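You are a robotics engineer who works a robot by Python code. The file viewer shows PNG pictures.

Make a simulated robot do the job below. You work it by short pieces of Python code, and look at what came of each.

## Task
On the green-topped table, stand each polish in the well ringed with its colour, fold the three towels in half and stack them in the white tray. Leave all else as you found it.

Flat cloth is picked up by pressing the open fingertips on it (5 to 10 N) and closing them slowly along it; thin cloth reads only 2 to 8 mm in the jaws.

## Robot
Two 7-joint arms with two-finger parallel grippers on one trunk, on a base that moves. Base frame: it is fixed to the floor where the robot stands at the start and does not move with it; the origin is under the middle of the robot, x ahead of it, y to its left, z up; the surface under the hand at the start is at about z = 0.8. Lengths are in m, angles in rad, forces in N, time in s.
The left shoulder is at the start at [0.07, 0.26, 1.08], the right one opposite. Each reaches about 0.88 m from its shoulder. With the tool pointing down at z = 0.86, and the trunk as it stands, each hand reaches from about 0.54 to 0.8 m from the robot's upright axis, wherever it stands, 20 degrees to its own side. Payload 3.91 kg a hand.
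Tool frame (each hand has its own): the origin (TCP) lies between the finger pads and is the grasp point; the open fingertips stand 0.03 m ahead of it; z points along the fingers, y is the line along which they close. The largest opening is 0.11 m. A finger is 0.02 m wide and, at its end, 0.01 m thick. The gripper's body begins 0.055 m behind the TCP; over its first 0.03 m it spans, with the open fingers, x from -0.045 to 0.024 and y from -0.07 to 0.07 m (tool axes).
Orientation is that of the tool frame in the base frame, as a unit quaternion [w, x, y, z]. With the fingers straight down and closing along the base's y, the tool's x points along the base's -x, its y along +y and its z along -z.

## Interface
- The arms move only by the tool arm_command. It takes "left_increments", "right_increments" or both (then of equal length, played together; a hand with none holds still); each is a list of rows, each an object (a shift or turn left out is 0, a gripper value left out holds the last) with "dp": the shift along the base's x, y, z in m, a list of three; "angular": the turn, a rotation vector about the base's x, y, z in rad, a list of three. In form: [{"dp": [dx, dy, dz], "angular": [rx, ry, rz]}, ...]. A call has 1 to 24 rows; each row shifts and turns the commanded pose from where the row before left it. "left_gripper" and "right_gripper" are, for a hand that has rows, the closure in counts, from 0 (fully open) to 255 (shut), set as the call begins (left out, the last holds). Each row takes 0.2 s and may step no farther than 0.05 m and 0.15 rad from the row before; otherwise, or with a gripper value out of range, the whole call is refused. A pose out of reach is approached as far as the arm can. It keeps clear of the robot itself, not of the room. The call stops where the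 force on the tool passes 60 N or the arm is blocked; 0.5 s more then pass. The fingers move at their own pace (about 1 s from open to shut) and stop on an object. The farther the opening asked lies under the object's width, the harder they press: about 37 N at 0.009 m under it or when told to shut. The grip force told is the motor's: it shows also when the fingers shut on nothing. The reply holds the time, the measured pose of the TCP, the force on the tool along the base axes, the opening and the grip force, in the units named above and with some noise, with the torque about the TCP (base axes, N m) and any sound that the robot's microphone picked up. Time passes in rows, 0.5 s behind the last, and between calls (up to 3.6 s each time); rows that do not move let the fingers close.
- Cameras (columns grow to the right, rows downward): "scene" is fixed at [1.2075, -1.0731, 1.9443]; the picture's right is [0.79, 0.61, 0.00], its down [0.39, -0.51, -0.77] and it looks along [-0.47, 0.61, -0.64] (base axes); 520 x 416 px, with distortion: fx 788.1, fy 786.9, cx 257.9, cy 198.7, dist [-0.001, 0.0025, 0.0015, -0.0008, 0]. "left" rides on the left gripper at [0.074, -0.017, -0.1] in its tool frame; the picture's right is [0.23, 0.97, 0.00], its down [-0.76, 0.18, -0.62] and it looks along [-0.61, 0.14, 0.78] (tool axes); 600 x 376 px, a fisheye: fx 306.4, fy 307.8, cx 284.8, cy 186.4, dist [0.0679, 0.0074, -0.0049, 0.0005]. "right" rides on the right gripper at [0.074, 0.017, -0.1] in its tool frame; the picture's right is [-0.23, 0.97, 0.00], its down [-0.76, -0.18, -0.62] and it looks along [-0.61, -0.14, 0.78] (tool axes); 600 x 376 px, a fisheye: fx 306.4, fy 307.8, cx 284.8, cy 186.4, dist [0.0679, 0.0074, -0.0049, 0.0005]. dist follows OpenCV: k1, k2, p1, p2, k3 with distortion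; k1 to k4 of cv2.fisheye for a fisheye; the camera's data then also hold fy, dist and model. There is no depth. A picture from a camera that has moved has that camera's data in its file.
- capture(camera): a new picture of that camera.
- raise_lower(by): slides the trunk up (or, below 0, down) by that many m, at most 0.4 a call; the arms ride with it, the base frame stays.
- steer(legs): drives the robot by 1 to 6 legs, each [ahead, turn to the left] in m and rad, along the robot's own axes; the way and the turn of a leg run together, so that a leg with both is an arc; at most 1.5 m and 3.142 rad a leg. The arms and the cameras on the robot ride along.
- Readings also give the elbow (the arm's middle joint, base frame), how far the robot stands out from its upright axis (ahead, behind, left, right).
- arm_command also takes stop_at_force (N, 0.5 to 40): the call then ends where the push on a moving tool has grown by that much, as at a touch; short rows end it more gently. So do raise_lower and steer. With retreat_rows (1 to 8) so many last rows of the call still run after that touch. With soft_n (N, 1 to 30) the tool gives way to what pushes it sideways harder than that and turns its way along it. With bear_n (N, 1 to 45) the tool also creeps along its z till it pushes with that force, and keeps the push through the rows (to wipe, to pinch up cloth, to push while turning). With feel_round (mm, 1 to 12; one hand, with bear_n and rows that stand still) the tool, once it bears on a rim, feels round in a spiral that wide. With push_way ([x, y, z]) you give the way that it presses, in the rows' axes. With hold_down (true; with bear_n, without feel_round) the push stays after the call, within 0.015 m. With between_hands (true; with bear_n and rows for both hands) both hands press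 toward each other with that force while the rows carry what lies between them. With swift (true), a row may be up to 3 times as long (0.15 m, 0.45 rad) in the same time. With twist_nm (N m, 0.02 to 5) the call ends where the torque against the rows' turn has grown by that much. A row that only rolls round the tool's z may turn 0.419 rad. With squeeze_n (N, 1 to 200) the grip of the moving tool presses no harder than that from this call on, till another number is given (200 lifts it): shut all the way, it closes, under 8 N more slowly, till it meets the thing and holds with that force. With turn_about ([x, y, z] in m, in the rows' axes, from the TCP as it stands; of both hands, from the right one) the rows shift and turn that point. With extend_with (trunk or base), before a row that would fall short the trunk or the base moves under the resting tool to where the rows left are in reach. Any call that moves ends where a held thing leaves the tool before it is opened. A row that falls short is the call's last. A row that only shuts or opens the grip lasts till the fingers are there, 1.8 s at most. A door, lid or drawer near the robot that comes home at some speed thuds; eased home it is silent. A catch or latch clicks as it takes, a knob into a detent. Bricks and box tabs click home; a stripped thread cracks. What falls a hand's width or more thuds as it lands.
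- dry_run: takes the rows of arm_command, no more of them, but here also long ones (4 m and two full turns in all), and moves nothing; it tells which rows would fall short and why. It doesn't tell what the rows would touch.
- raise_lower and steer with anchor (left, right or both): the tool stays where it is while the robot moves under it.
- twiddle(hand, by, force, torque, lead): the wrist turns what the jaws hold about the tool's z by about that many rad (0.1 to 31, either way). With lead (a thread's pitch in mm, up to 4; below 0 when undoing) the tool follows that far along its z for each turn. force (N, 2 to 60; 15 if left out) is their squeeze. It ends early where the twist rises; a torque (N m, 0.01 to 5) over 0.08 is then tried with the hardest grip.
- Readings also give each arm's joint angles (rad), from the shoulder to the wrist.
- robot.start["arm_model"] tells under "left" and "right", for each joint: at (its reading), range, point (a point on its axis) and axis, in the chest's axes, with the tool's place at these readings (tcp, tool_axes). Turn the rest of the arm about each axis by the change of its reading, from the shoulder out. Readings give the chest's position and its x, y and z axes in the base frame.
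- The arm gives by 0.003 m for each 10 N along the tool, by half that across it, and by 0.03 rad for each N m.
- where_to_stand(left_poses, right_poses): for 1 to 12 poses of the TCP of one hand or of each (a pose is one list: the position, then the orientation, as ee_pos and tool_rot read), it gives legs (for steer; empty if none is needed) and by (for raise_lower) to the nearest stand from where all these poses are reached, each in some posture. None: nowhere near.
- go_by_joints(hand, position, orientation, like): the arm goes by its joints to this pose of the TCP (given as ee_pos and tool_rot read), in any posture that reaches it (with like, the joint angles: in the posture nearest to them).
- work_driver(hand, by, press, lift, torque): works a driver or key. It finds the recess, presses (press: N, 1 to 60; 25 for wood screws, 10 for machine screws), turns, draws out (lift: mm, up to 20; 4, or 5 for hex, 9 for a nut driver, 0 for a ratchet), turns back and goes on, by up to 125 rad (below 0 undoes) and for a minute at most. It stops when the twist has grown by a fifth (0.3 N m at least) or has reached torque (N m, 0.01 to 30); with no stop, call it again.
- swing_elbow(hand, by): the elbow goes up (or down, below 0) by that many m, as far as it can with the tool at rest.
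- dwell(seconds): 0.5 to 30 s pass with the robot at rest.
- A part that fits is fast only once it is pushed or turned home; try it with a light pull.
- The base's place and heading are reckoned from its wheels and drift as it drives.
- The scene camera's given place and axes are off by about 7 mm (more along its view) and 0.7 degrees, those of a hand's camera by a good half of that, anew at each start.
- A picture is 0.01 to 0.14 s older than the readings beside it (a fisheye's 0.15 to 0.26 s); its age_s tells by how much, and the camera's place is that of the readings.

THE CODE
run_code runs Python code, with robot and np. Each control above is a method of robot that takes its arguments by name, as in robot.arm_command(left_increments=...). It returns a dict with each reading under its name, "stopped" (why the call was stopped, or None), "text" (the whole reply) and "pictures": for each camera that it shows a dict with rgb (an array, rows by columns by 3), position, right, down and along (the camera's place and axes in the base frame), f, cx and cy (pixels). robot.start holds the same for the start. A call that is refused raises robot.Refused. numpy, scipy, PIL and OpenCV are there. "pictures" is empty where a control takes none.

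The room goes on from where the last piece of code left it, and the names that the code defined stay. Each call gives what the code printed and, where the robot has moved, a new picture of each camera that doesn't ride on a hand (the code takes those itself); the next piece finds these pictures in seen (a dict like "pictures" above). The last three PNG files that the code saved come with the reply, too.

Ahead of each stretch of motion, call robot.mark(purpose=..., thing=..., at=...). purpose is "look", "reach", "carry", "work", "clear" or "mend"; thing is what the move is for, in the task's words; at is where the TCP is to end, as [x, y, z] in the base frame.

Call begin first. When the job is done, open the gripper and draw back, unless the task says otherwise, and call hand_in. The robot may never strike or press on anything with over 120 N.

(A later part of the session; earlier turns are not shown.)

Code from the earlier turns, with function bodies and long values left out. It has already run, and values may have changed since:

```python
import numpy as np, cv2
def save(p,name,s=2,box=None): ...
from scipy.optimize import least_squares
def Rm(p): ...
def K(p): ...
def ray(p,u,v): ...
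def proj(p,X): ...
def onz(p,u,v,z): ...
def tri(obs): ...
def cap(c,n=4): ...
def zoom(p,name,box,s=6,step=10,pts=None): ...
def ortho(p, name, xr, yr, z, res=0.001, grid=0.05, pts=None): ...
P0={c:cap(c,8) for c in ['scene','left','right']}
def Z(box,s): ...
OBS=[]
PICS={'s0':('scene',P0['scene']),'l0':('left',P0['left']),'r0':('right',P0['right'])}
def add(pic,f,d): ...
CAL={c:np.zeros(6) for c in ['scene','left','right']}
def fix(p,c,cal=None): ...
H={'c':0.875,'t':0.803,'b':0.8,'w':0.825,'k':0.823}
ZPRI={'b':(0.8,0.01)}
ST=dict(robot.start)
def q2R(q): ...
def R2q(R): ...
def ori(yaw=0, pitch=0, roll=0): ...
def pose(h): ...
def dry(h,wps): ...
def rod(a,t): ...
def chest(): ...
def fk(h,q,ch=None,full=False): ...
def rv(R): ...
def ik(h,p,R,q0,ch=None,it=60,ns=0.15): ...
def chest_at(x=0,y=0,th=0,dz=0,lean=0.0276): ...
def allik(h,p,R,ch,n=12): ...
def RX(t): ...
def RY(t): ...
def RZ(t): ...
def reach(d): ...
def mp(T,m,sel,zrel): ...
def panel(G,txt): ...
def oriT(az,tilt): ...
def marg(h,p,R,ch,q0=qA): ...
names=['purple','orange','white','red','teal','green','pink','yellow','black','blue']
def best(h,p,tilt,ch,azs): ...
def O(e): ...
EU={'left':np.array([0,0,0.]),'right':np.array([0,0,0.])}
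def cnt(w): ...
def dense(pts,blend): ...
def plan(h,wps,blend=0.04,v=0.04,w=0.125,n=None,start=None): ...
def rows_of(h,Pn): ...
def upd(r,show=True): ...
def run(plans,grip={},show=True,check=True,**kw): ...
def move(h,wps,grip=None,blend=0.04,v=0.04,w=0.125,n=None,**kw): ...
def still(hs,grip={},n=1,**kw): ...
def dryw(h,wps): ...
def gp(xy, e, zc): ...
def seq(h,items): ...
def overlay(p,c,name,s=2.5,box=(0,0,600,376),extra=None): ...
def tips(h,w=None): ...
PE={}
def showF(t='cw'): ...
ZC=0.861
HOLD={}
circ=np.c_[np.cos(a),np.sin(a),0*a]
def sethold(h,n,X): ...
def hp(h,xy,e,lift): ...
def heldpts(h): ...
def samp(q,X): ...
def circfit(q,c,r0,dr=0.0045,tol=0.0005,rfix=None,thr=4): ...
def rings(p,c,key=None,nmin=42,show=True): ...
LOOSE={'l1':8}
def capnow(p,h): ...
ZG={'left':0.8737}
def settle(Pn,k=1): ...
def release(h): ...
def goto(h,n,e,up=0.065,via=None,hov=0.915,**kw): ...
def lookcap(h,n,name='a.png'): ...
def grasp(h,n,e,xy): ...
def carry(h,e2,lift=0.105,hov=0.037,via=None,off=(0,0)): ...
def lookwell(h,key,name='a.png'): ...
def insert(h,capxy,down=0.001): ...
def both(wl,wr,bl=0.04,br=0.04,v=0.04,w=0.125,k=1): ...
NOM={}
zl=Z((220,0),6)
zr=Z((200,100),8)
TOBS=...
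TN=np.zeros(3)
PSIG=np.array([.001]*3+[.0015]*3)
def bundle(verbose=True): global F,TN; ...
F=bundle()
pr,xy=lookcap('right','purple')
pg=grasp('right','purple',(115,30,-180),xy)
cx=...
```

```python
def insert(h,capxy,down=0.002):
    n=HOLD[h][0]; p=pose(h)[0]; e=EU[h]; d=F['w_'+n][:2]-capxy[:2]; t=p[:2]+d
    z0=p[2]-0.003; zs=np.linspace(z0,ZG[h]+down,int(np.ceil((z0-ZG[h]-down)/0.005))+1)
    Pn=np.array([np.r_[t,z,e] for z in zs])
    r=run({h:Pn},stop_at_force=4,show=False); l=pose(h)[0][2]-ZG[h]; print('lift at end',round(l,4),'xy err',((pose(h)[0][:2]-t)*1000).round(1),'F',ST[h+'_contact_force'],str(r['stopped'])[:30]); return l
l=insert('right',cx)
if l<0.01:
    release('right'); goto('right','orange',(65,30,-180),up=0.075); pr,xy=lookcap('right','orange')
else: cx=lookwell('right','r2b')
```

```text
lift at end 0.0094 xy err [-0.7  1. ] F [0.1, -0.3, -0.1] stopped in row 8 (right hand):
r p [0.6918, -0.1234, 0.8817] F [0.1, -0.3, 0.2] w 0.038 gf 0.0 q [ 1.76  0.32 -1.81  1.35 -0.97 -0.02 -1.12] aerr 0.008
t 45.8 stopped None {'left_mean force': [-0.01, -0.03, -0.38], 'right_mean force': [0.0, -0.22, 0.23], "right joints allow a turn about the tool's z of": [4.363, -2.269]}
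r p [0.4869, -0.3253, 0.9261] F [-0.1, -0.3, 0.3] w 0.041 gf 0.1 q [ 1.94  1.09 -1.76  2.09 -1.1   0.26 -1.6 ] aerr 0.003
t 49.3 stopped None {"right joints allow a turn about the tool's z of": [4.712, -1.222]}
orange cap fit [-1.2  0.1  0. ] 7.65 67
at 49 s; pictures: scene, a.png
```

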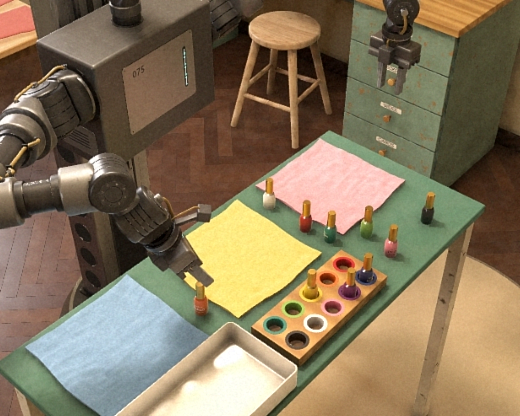

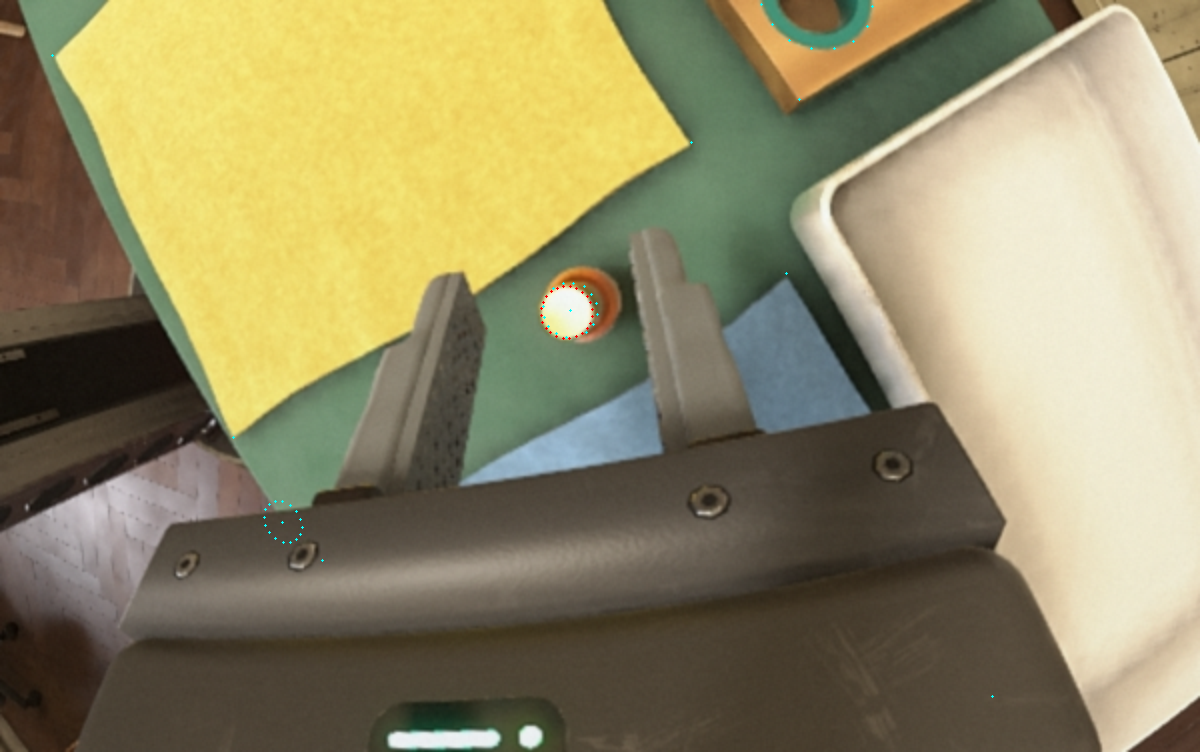

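```python
PICS['r3']=('right',pr)
def grasp(h,n,e,xy):
    p1=gp(xy,e,ZC)
    move(h,[(gp(xy,e,0.895),e),(p1,e)],blend=0.01,v=0.022,show=False)
    still([h],{h:0},n=2,squeeze_n=20)
    p,R=pose(h); ZG[h]=p[2]; sethold(h,n,np.r_[xy[:2],H['c']])
    pic=cap(h,2); r,c=capnow(pic,h); print('held cap off',((r[0]-c)*1000).round(1),r[2]); sethold(h,n,r[0]); print(HOLD[h][1]*1000); return pic
pg=grasp('right','orange',(65,30,-180),xy)
assert 0.013<ST['right_grip_width']<0.02
carry('right',(35,30,-180),off=(-0.0009,-0.0015)); cx=lookwell('right','r4')
overlay(PICS['r4'][1],'right','c.png',s=5,box=(210,90,370,230),extra=heldpts('right'))
```

```text
r p [0.4845, -0.3252, 0.8734] F [0.8, -1.0, 3.5] w 0.0187 gf 17.1 q [ 1.84  1.1  -1.83  2.1  -1.    0.14 -1.66] aerr 0.007
t 52.3 stopped None {'left_mean force': [0.07, -0.03, -0.24], 'right_mean force': [0.26, -0.44, 1.11], "right joints allow a turn about the tool's z of": [4.712, -1.222]}
held cap off [-1.4  0.5  0. ] 69
[ 7.011 -0.839  1.155]
r p [0.6378, -0.119, 0.9099] F [-0.2, -0.1, -0.1] w 0.0158 gf 17.5 q [ 1.83  0.38 -1.77  1.61 -1.05 -0.08 -0.93] aerr 0.007
t 55.4 stopped None {"right joints allow a turn about the tool's z of": [4.014, -2.269]}
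{'purple': ([-1.4, -1.2], np.float64(22.4), 66), 'white': ([-1.4, -1.1], np.float64(22.6), 71), 'red': ([-1.4, -1.2], np.float64(22.3), 64), 'pink': ([-1.3, -0.9], np.float64(22.5), 71), 'yellow': ([-1.1, -0.8], np.float64(22.6), 47), 'black': ([-1.3, -1.4], np.float64(22.5), 71), 'blue': ([-1.3, -1.2], np.float64(22.3), 62)}
ring offset [-1.3 -1.2  0. ] cap in hand moved [-0. -1.  0.] 68 cap-well [-0.1 -0.2]
at 55 s; pictures: scene, a.png, c.png
```

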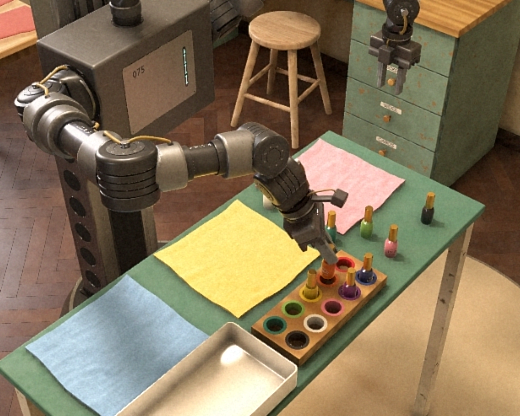

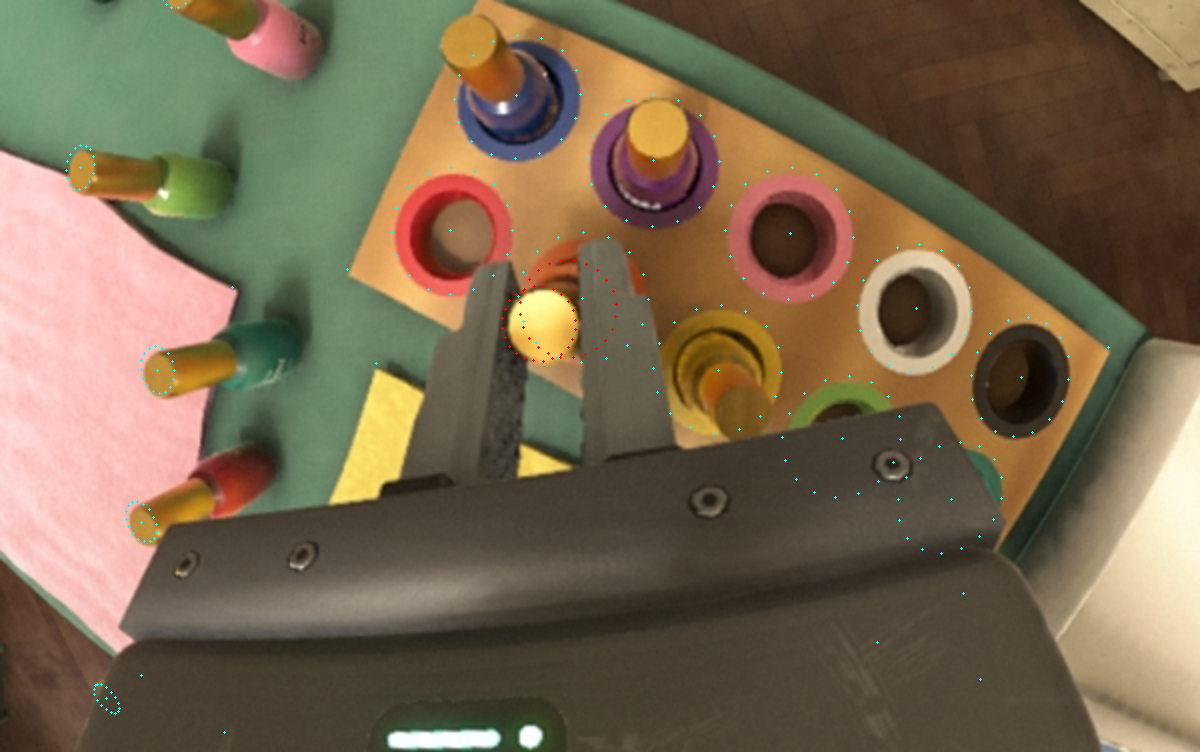

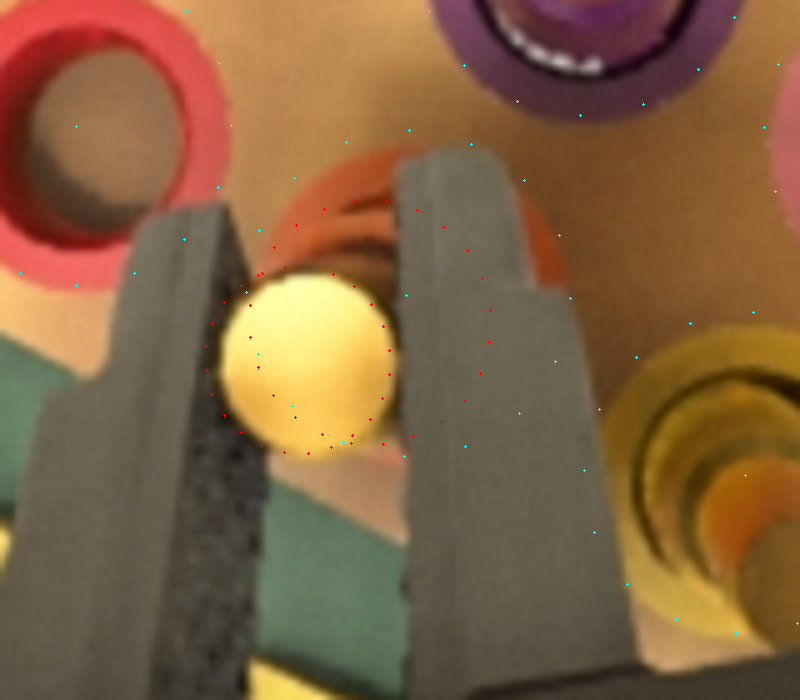

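```python
l=insert('right',cx,down=0.003)
if l<0.011:
    release('right')
    print(dryw('right',[(pose('right')[0]+[0,0,0.075],EU['right'])]+seq('right',[('black',50,52,15,-180)])))
    goto('right','black',(52,50,-180),up=0.075); pr,xy=lookcap('right','black')
else: cx=lookwell('right','r4b')
```

```text
lift at end 0.0089 xy err [0.1 0.4] F [0.0, -0.3, -0.4] stopped in row 8 (right hand):
r p [0.6386, -0.1195, 0.8818] F [-0.4, -0.6, 0.3] w 0.0379 gf 0.1 q [ 1.78  0.38 -1.79  1.62 -1.02 -0.14 -0.95] aerr 0.007
t 59.1 stopped None {'left_mean force': [0.02, 0.03, -0.12], 'right_mean force': [-0.23, -0.37, 0.09], "right joints allow a turn about the tool's z of": [4.189, -2.269]}
every row is in reach
r p [0.6965, 0.1819, 0.9242] F [-0.1, 0.0, 0.6] w 0.0409 gf 0.0 q [ 1.66 -0.24 -1.78  0.81 -0.63  0.04 -1.31] aerr 0.005
t 62.0 stopped None {"right joints allow a turn about the tool's z of": [4.189, -2.443]}
black cap fit [-0.6  0.6  0. ] 7.44 63
at 62 s; pictures: scene, a.png
```

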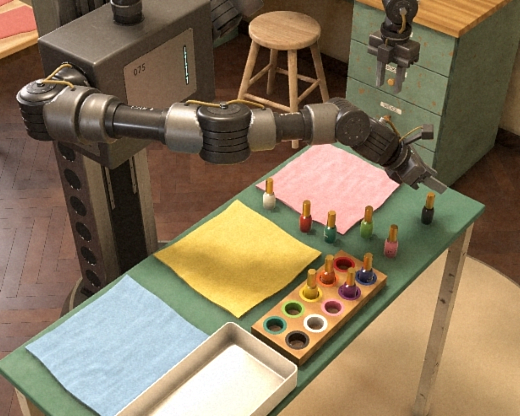

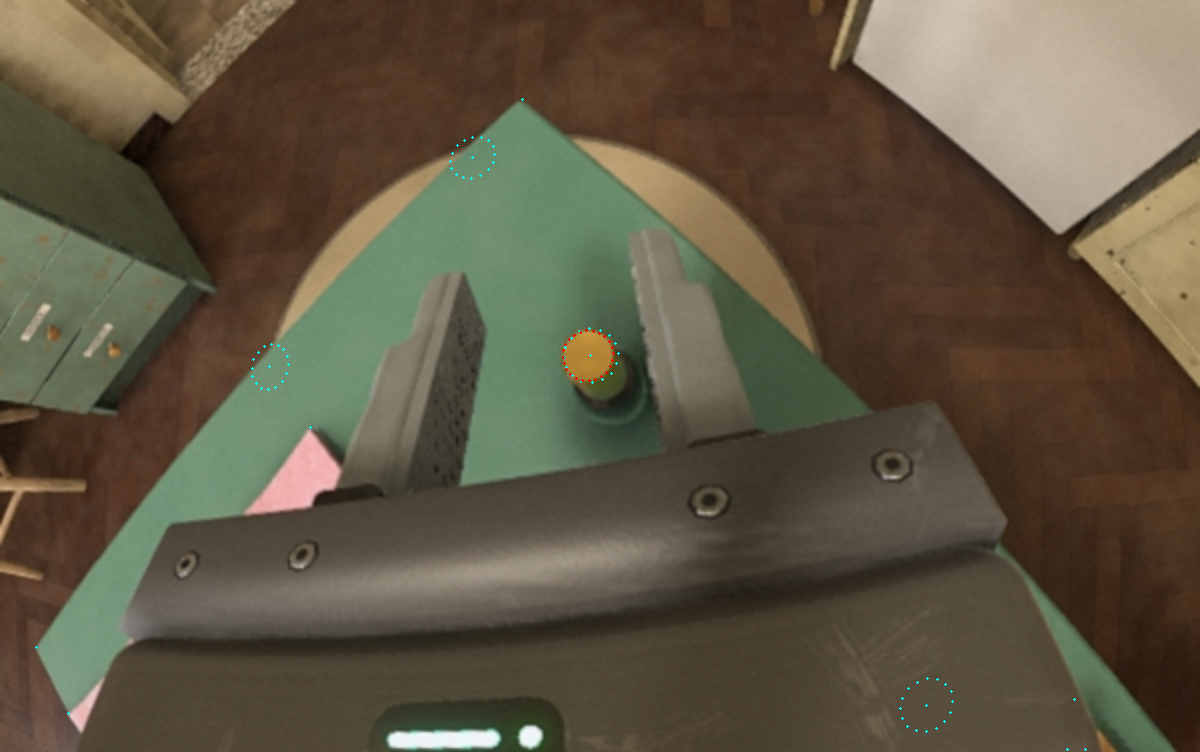

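```python
pg=grasp('right','black',(52,50,-180),xy)
overlay(pg,'right','b.png',s=4,box=(200,90,380,250),extra=heldpts('right'))
assert 0.013<ST['right_grip_width']<0.02
carry('right',(15,50,-180),lift=0.11,off=(-0.001,-0.001)); cx=lookwell('right','r5')
overlay(PICS['r5'][1],'right','c.png',s=5,box=(210,90,370,260),extra=heldpts('right'))
```

```text
r p [0.6988, 0.1787, 0.869] F [-0.1, -0.2, 0.5] w 0.016 gf 16.8 q [ 1.57 -0.24 -1.82  0.78 -0.55  0.01 -1.36] aerr 0.006
t 65.1 stopped None {'left_mean force': [0.08, 0.05, -0.22], 'right_mean force': [-0.08, -0.1, 0.3], "right joints allow a turn about the tool's z of": [3.84, -2.269]}
held cap off [ 1.4 -0.5  0. ] 70
[12.449 -0.592  4.087]
r p [0.6781, -0.2844, 0.9049] F [-0.1, 0.1, -0.1] w 0.016 gf 18.3 q [ 1.72  0.79 -1.77  1.8  -0.78 -0.48 -1.  ] aerr 0.011
t 69.8 stopped None {"right joints allow a turn about the tool's z of": [4.189, -2.094]}
{'purple': ([0.4, -0.8], np.float64(22.3), 58), 'red': ([0.6, -0.9], np.float64(22.3), 51), 'pink': ([0.4, -0.0], np.float64(22.5), 71)}
ring offset [ 0.4 -0.8  0. ] cap in hand moved [ 0.1 -0.5  0. ] 71 cap-well [ 0.5 -0.9]
at 70 s; pictures: scene, b.png, a.png, c.png
```

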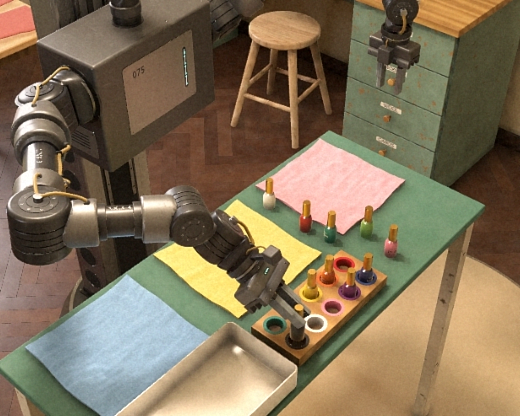

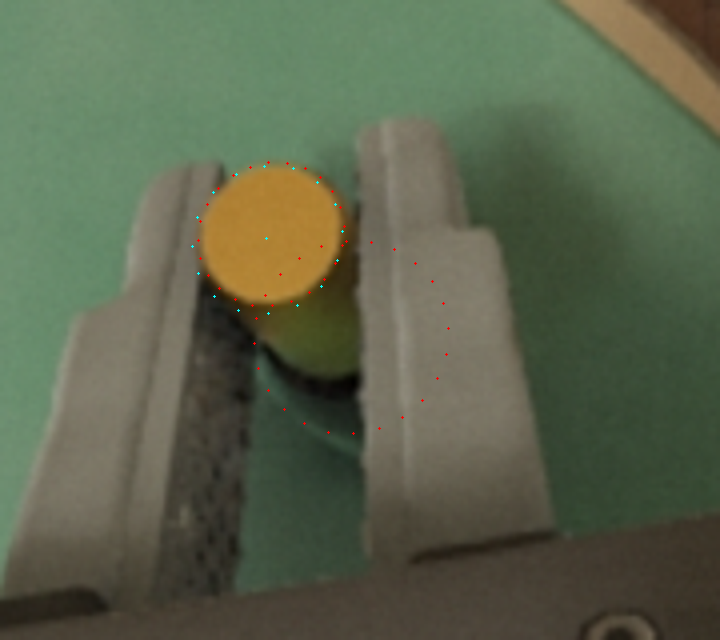

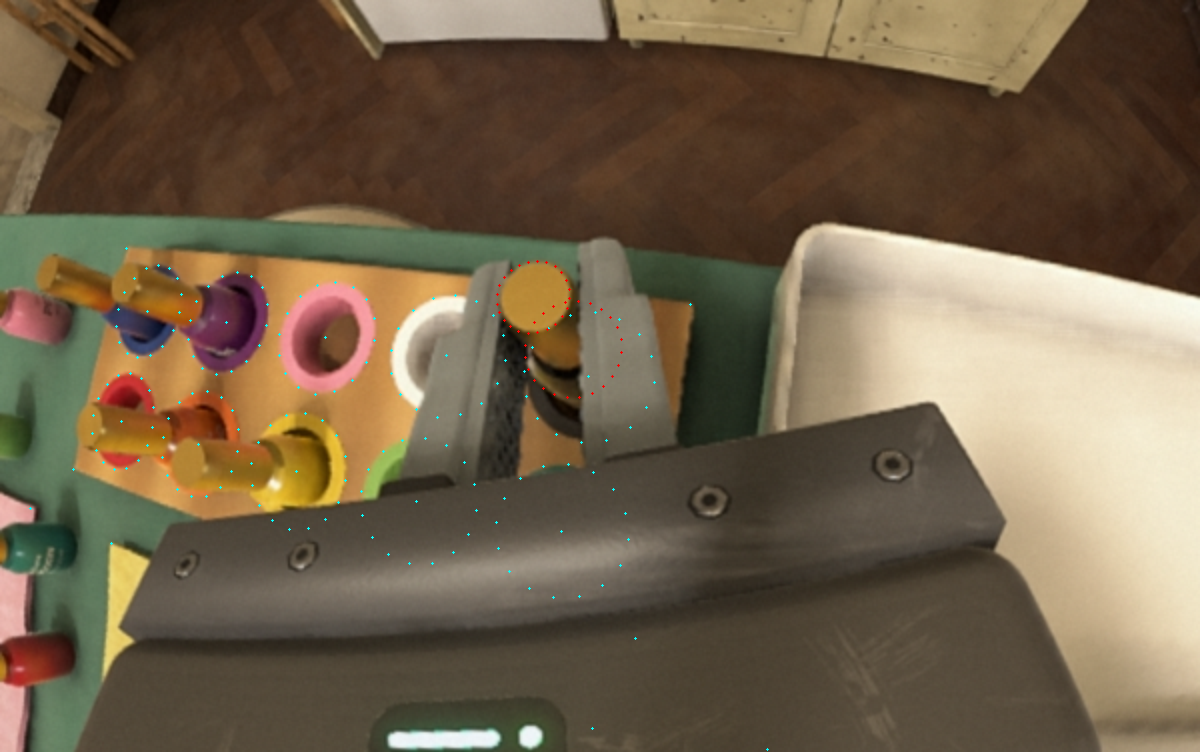

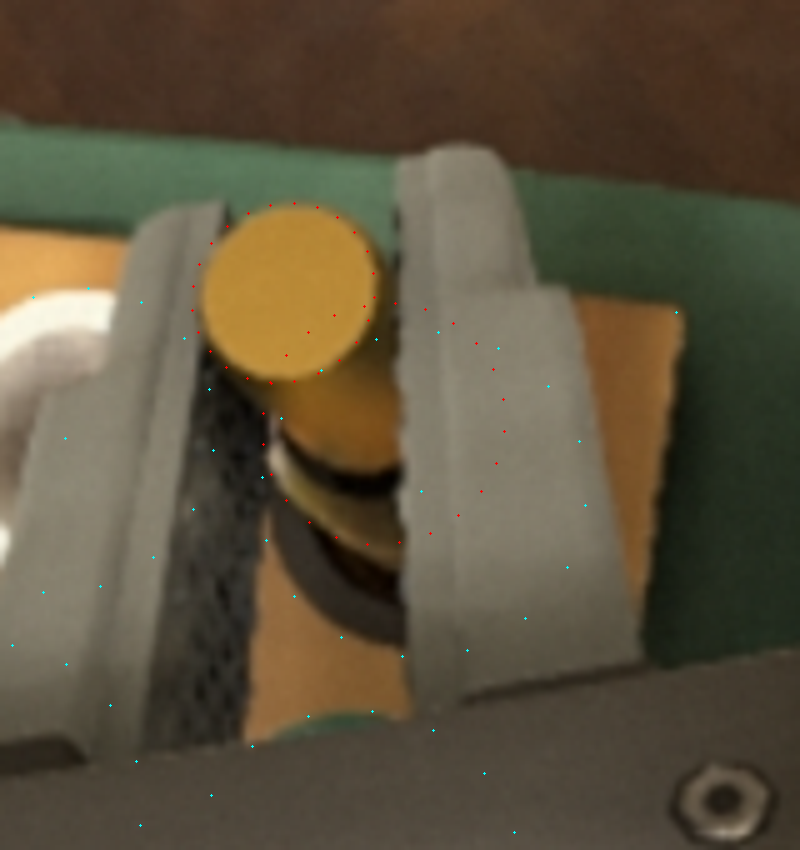

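```python
p=PICS['r5'][1]; q=fix(p,'right')
for n in ['black','white','teal','green']:
    r=circfit(q,F['w_'+n]+[0.0008,-0.001,0],0.0225,dr=0.002,rfix=0.0225,tol=0.0004); print(n,r and (((r[0]-F['w_'+n])*1000).round(1),r[2]))
print((onz(q,*Z((210,90),5)(685,305),H['k'])-F['k_FR'])*1000, (pose('right')[1]*O(EU['right']).inv()).as_rotvec())
capxy=cx+np.array([0.0004,-0.0008,0])
```

```text
black (array([ 0.4, -0.3,  0. ]), 31)
white (array([0.3, 0.1, 0. ]), 42)
teal (array([0.1, 0.3, 0. ]), 24)
green (array([0.1, 0. , 0. ]), 30)
[ 1.132 -1.134  0.   ] [-0.005 -0.001  0.01 ]
at 70 s; pictures: none, as the robot has not moved
```

```python
l=insert('right',capxy-[0.0004,-0.0002,0],down=0.003)
if l<0.011:
    release('right')
    print(dryw('right',[(pose('right')[0]+[0,0,0.075],EU['right'])]+seq('right',[('white',30,80,30,-180)])))
    goto('right','white',(80,30,-180),up=0.075); pr,xy=lookcap('right','white')
else: cx=lookwell('right','r5b')
```

```text
lift at end 0.0077 xy err [-0.6 -0. ] F [0.1, 0.4, -0.4] stopped in row 7 (right hand):
r p [0.677, -0.2825, 0.8767] F [0.2, 0.4, 0.2] w 0.038 gf 0.0 q [ 1.66  0.79 -1.77  1.79 -0.73 -0.53 -1.03] aerr 0.003
t 72.7 stopped None {'left_mean force': [-0.01, -0.01, -0.09], 'right_mean force': [0.22, 0.26, 0.06], "right joints allow a turn about the tool's z of": [4.363, -2.094]}
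every row is in reach
r p [0.4007, 0.0053, 0.9261] F [0.3, -0.3, 0.5] w 0.041 gf 0.1 q [ 1.89  0.24 -1.66  2.18 -0.97 -0.04 -0.97] aerr 0.004
t 76.7 stopped None {"right joints allow a turn about the tool's z of": [4.014, -1.92]}
white cap fit [ 0.2 -1.   0. ] 7.67 59
at 77 s; pictures: scene, a.png
```

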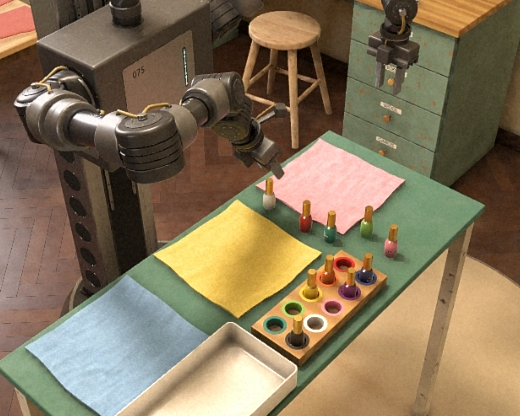

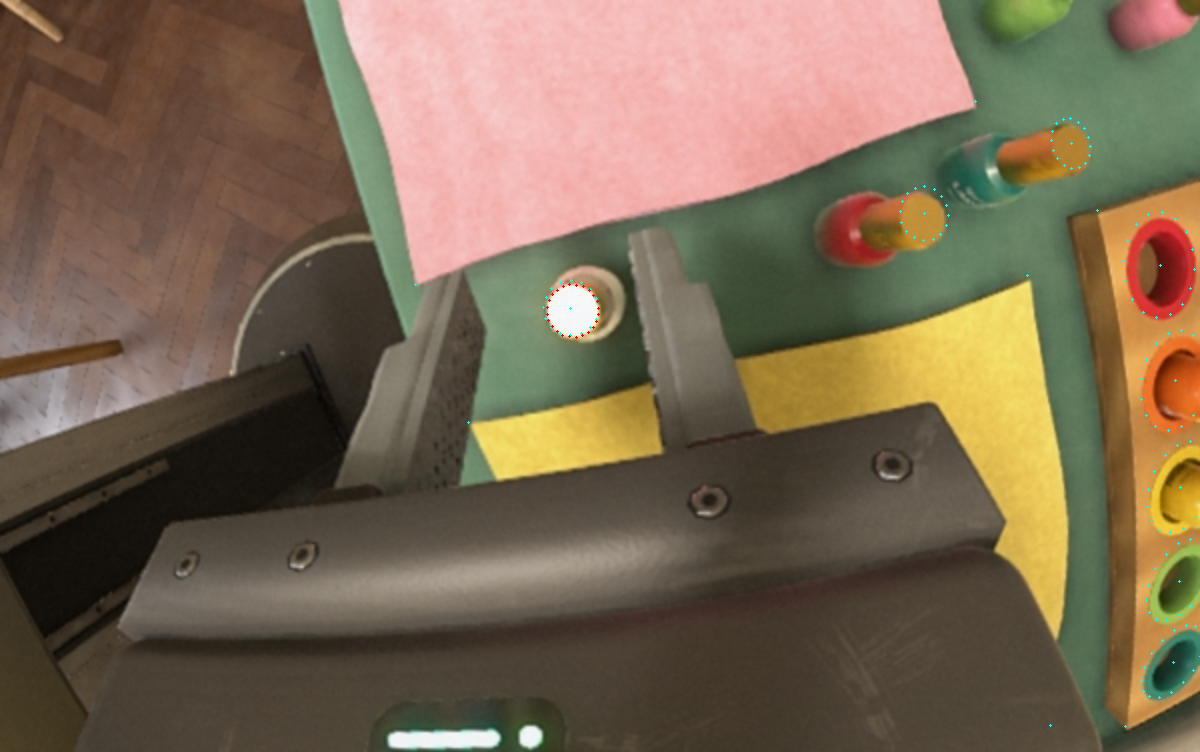

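```python
PICS['r6']=('right',pr)
def lookwell(h,key,name='a.png'):
    n=HOLD[h][0]; p=cap(h,3); PICS[key]=(h,p); q=fix(p,h); o=rings(p,h,None,nmin=45,show=False)
    off=np.median([r[0]-F['w_'+k] for k,r in o.items()],0) if o else np.zeros(3)
    acc=[]
    for k in names:
        d=np.linalg.norm(F['w_'+k]-F['w_'+n])
        if d<0.115:
            r=circfit(q,F['w_'+k]+off,0.0225,dr=0.002,rfix=0.0225,tol=0.0004)
            if r and r[2]>=30: acc.append((r[0]-F['w_'+k],(r[2]-25)**2/(d+0.05)**2,k,r[2]))
    print([(a[2],(a[0][:2]*1000).round(1).tolist(),a[3]) for a in acc])
    if acc: off=np.average([a[0] for a in acc],0,[a[1] for a in acc])
    r,c=capnow(p,h); print('ring offset',(off*1000).round(1),'cap in hand moved',((r[0]-c)*1000).round(1),r[2],'cap-well',((r[0]-F['w_'+n]-off)[:2]*1000).round(1))
    overlay(p,h,name,s=3,box=(100,20,500,290),extra=heldpts(h)); return r[0]-off
def take(n,e1,e2,key,off=(-0.0005,-0.0003)):
    global pg
    pg=grasp('right',n,e1,xy)
    assert 0.013<ST['right_grip_width']<0.02
    carry('right',e2,off=off); return lookwell('right',key)
cx=take('white',(80,30,-180),(30,30,-180),'r7')
```

```text
r p [0.4008, 0.0055, 0.8731] F [-0.2, 0.7, 2.5] w 0.0186 gf 17.5 q [ 1.77  0.23 -1.71  2.17 -0.96 -0.15 -1.03] aerr 0.008
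t 79.6 stopped None {'left_mean force': [0.13, 0.01, -0.02], 'right_mean force': [-0.12, 0.25, 1.05], "right joints allow a turn about the tool's z of": [4.014, -1.92]}
held cap off [-0.7  0.5  0. ] 67
[ 7.028 -0.638  0.82 ]
r p [0.6853, -0.2295, 0.9094] F [-0.2, -0.1, -0.2] w 0.016 gf 18.2 q [ 1.84  0.53 -1.84  1.48 -1.01  0.   -1.12] aerr 0.006
t 83.6 stopped None {"right joints allow a turn about the tool's z of": [4.363, -2.094]}
[('purple', [-1.9, 0.1], 60), ('white', [-2.1, 0.7], 32), ('pink', [-1.8, 0.5], 63), ('yellow', [-1.7, 0.7], 38), ('black', [-2.0, -0.0], 47)]
ring offset [-1.9  0.3  0. ] cap in hand moved [ 0.2 -0.6  0. ] 69 cap-well [ 1.4 -0.9]
at 84 s; pictures: scene, a.png
```

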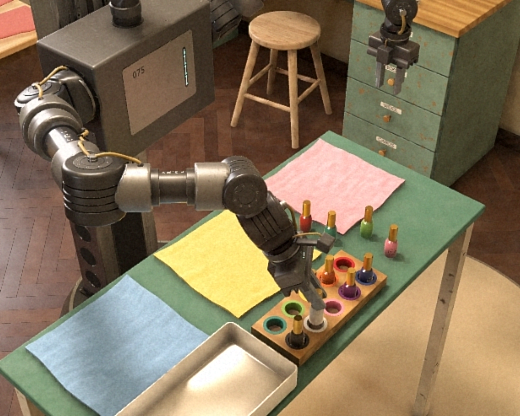

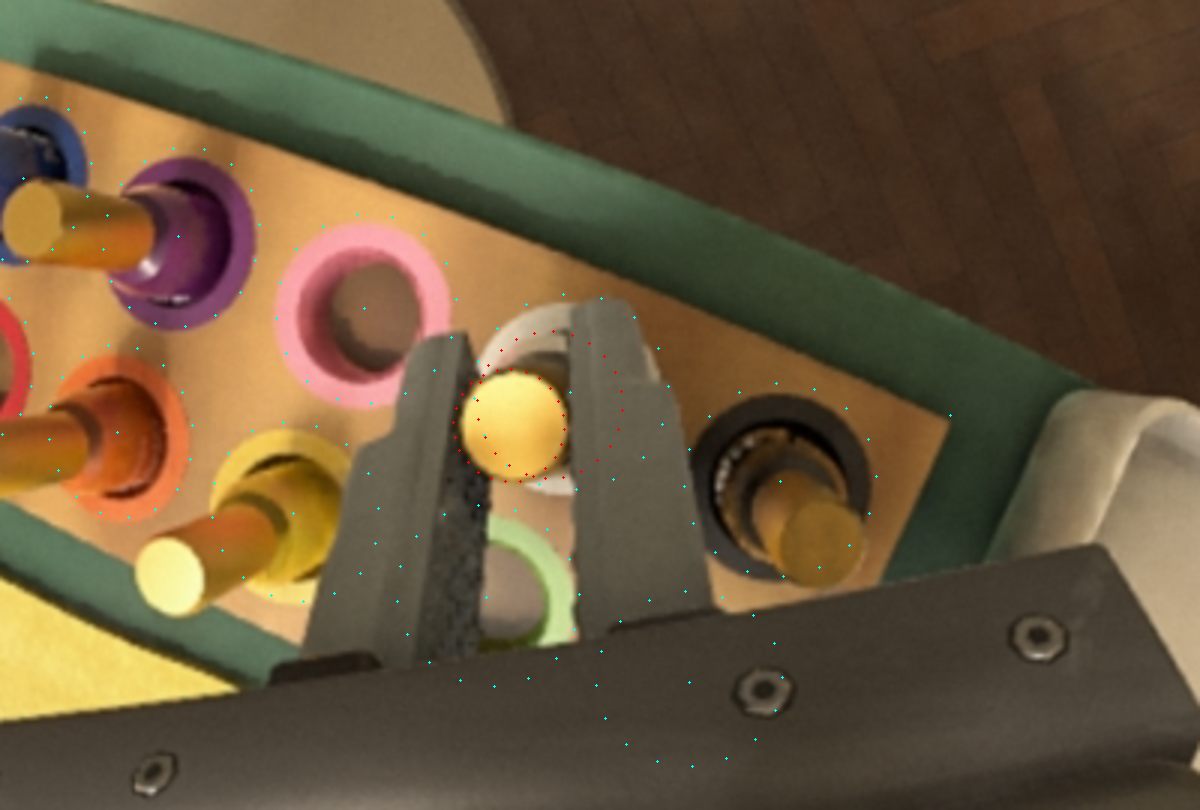

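```python
def put(nxt,e,key):
    global pr,xy,cx
    l=insert('right',cx,down=0.003)
    if l<0.0115:
        release('right')
        if nxt: goto('right',nxt,e,up=0.075); pr,xy=lookcap('right',nxt); PICS[key]=('right',pr)
    else: cx=lookwell('right',key+'b')
put('red',(65,30,-180),'r8')
```

```text
lift at end 0.0092 xy err [-0.2 -0.4] F [0.6, -0.2, -0.6] stopped in row 8 (right hand):
r p [0.6833, -0.2289, 0.8825] F [0.2, 0.0, 0.0] w 0.038 gf 0.0 q [ 1.79  0.55 -1.84  1.49 -0.97 -0.03 -1.13] aerr 0.006
t 86.4 stopped None {'left_mean force': [0.09, -0.16, -0.15], 'right_mean force': [0.23, -0.05, -0.06], "right joints allow a turn about the tool's z of": [4.363, -2.094]}
r p [0.5086, -0.0054, 0.9251] F [0.2, -0.2, 0.4] w 0.041 gf 0.1 q [ 1.86  0.25 -1.7   1.89 -1.   -0.01 -1.02] aerr 0.010
t 90.0 stopped None {"right joints allow a turn about the tool's z of": [4.014, -2.094]}
red cap fit [-1.8 -1.1  0. ] 7.57 61
at 90 s; pictures: scene, a.png
```

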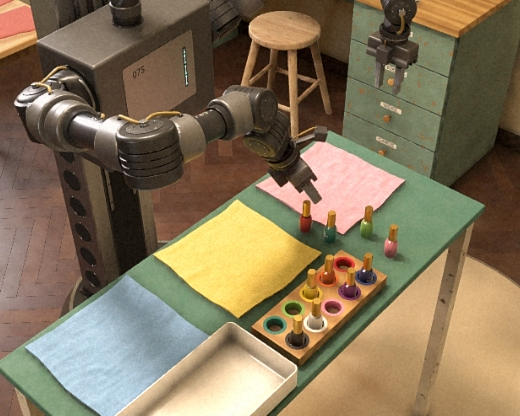

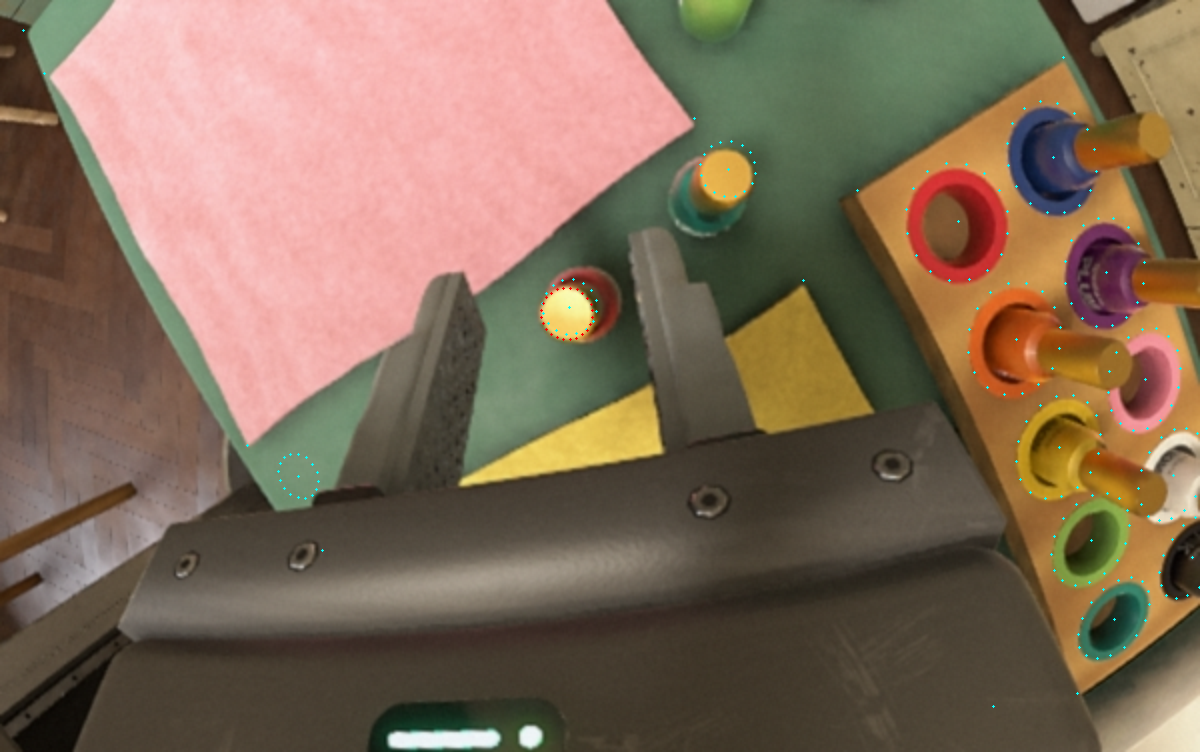

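```python
cx=take('red',(65,30,-180),(35,30,-180),'r9',off=(-0.0013,-0.0004))
```

```text
r p [0.5072, -0.0059, 0.8729] F [-0.1, 0.1, 0.7] w 0.0188 gf 16.9 q [ 1.76  0.26 -1.74  1.9  -0.96 -0.13 -1.08] aerr 0.008
t 92.9 stopped None {'left_mean force': [0.12, -0.04, -0.08], 'right_mean force': [0.11, 0.09, 0.73], "right joints allow a turn about the tool's z of": [4.189, -1.92]}
held cap off [-0.2 -0.2  0. ] 71
[ 6.664 -0.576  0.436]
r p [0.6413, -0.0643, 0.9094] F [-0.1, -0.4, 0.1] w 0.0158 gf 18.5 q [ 1.82  0.24 -1.77  1.52 -1.06 -0.08 -0.88] aerr 0.007
t 95.4 stopped None {"right joints allow a turn about the tool's z of": [4.014, -2.443]}
[('purple', [-1.2, -1.0], 60), ('orange', [-1.2, -0.8], 44), ('red', [-1.4, -0.8], 35), ('blue', [-1.2, -0.7], 63)]
ring offset [-1.2 -0.8  0. ] cap in hand moved [ 0.3 -0.6  0. ] 64 cap-well [-0.3  0.1]
at 95 s; pictures: scene, a.png
```

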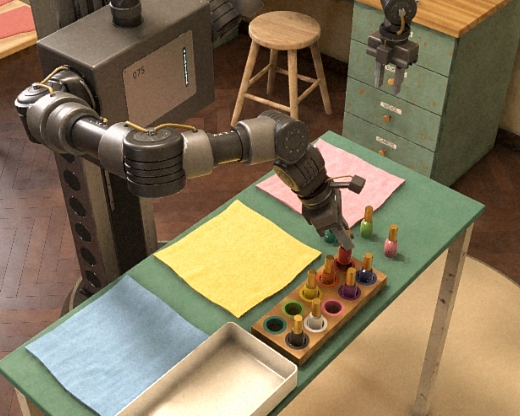

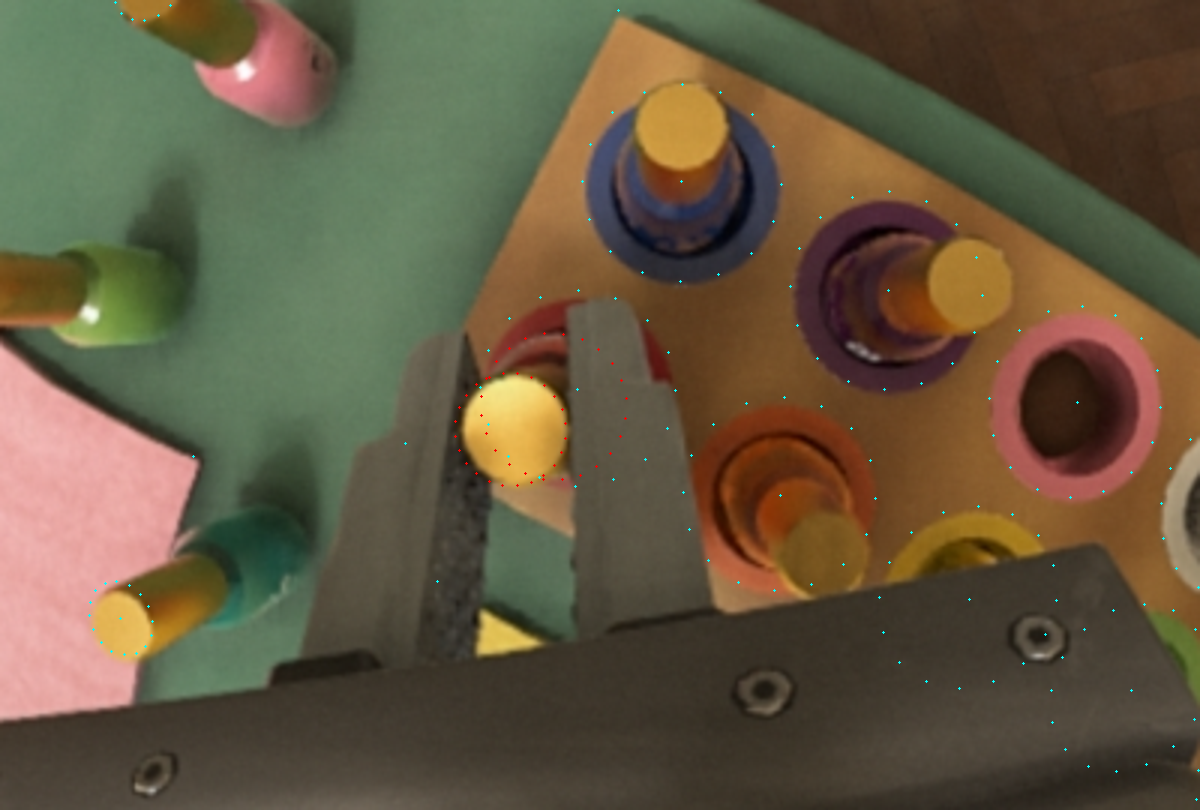

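```python
put('pink',(55,33,-180),'r10')
```

```text
lift at end 0.0089 xy err [-0.5 -0.4] F [0.0, 0.0, -0.4] stopped in row 8 (right hand):
r p [0.6418, -0.0647, 0.8821] F [0.0, -0.1, 0.3] w 0.0379 gf 0.1 q [ 1.78  0.24 -1.81  1.53 -1.01 -0.13 -0.89] aerr 0.005
t 98.3 stopped None {'left_mean force': [0.04, 0.17, 0.05], 'right_mean force': [0.09, -0.07, 0.12], "right joints allow a turn about the tool's z of": [4.014, -2.443]}
r p [0.6898, 0.0418, 0.9262] F [0.0, -0.3, 0.4] w 0.0409 gf 0.0 q [ 1.8  -0.04 -1.84  0.99 -0.91  0.25 -1.35] aerr 0.009
t 100.4 stopped None {"right joints allow a turn about the tool's z of": [4.887, -2.094]}
pink cap fit [0. 1. 0.] 7.4 67
at 100 s; pictures: scene, a.png
```

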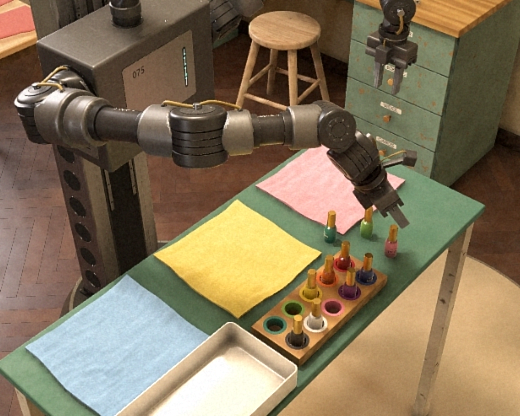

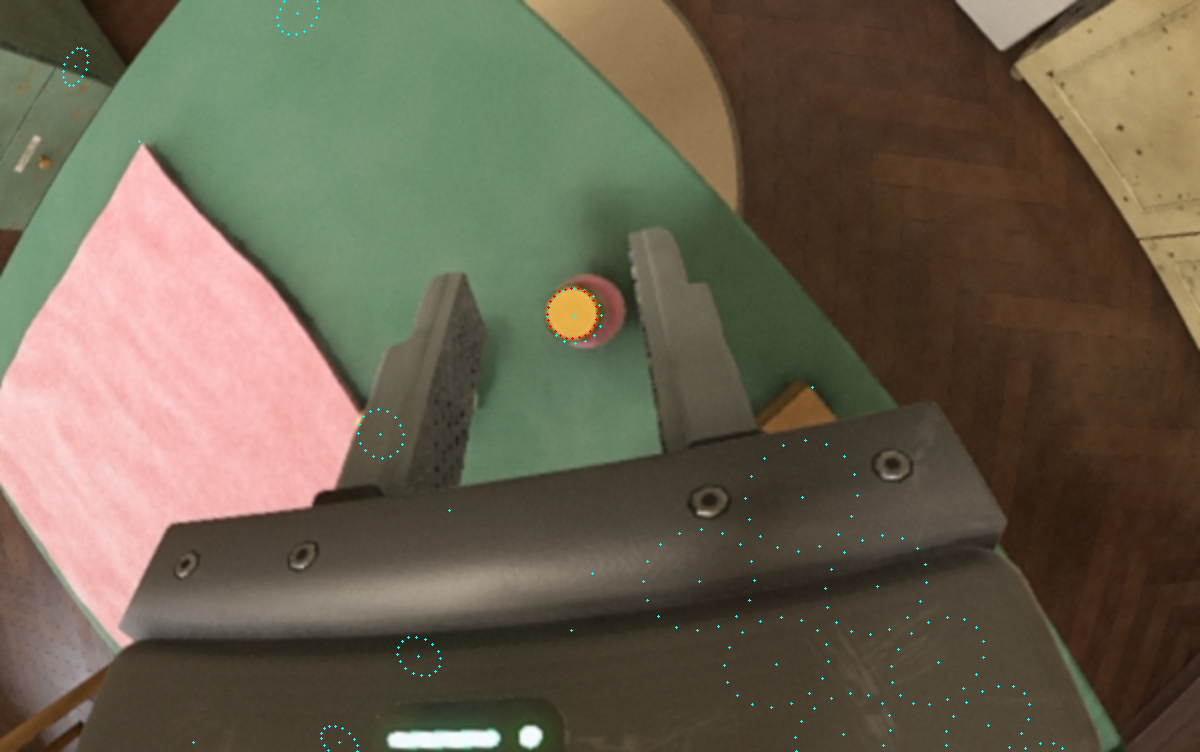

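```python
cx=take('pink',(55,33,-180),(32,33,-180),'r11',off=(-0.0003,-0.0005))
```

```text
r p [0.6902, 0.042, 0.8728] F [-0.3, -0.8, 2.8] w 0.0182 gf 17.8 q [ 1.71 -0.03 -1.85  1.   -0.84  0.18 -1.37] aerr 0.007
t 103.6 stopped None {'left_mean force': [-0.03, 0.13, -0.14], 'right_mean force': [0.2, -0.15, 0.61], "right joints allow a turn about the tool's z of": [5.76, -2.094]}
held cap off [-1.1 -0.5  0. ] 65
[ 6.902 -0.756  0.789]
r p [0.6901, -0.1762, 0.909] F [0.1, -0.3, 0.1] w 0.0182 gf 17.4 q [ 1.81  0.46 -1.81  1.48 -0.97 -0.06 -1.09] aerr 0.010
t 107.0 stopped None {"right joints allow a turn about the tool's z of": [4.363, -2.094]}
[('purple', [-1.1, -0.7], 49), ('orange', [-1.1, -0.8], 31), ('white', [-0.9, -0.7], 41), ('black', [-1.2, -0.8], 34), ('blue', [-0.9, -0.6], 48)]
ring offset [-1.  -0.7  0. ] cap in hand moved [ 0.2 -0.4  0. ] 71 cap-well [ 1.4 -0.3]
at 107 s; pictures: scene, a.png
```

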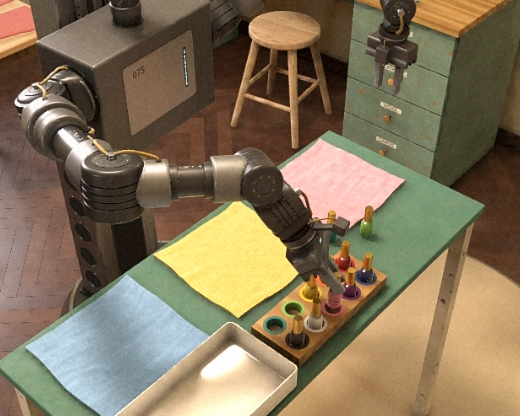

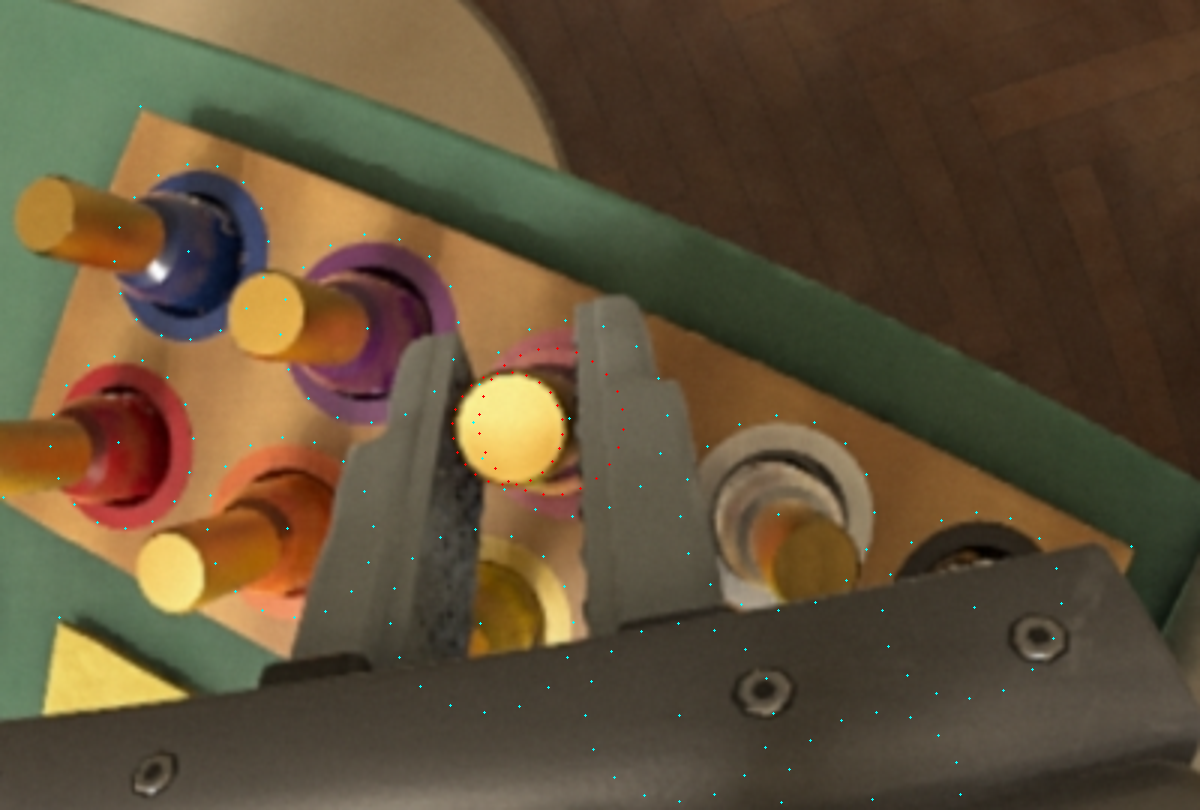

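```python
p=PICS['r11'][1]; r,c=capnow(p,'right'); ct=r[0]
overlay(p,'right','a.png',s=10,box=(235,115,335,205),extra=np.vstack([ct+0.0075*circ,ct-[0,0,0.049]+0.0137*circ]))
p=PICS['r9'][1]; q=fix(p,'right'); c9=onz(q,*Z((100,20),3)(515,430),0.9123); ct9=circfit(q,c9,0.0076,dr=0.003,tol=0.0003)[0]
overlay(p,'right','b.png',s=10,box=(235,115,335,205),extra=np.vstack([ct9+0.0075*circ,ct9-[0,0,0.049]+0.0137*circ]))
```

```text
at 107 s; pictures: a.png, b.png
```

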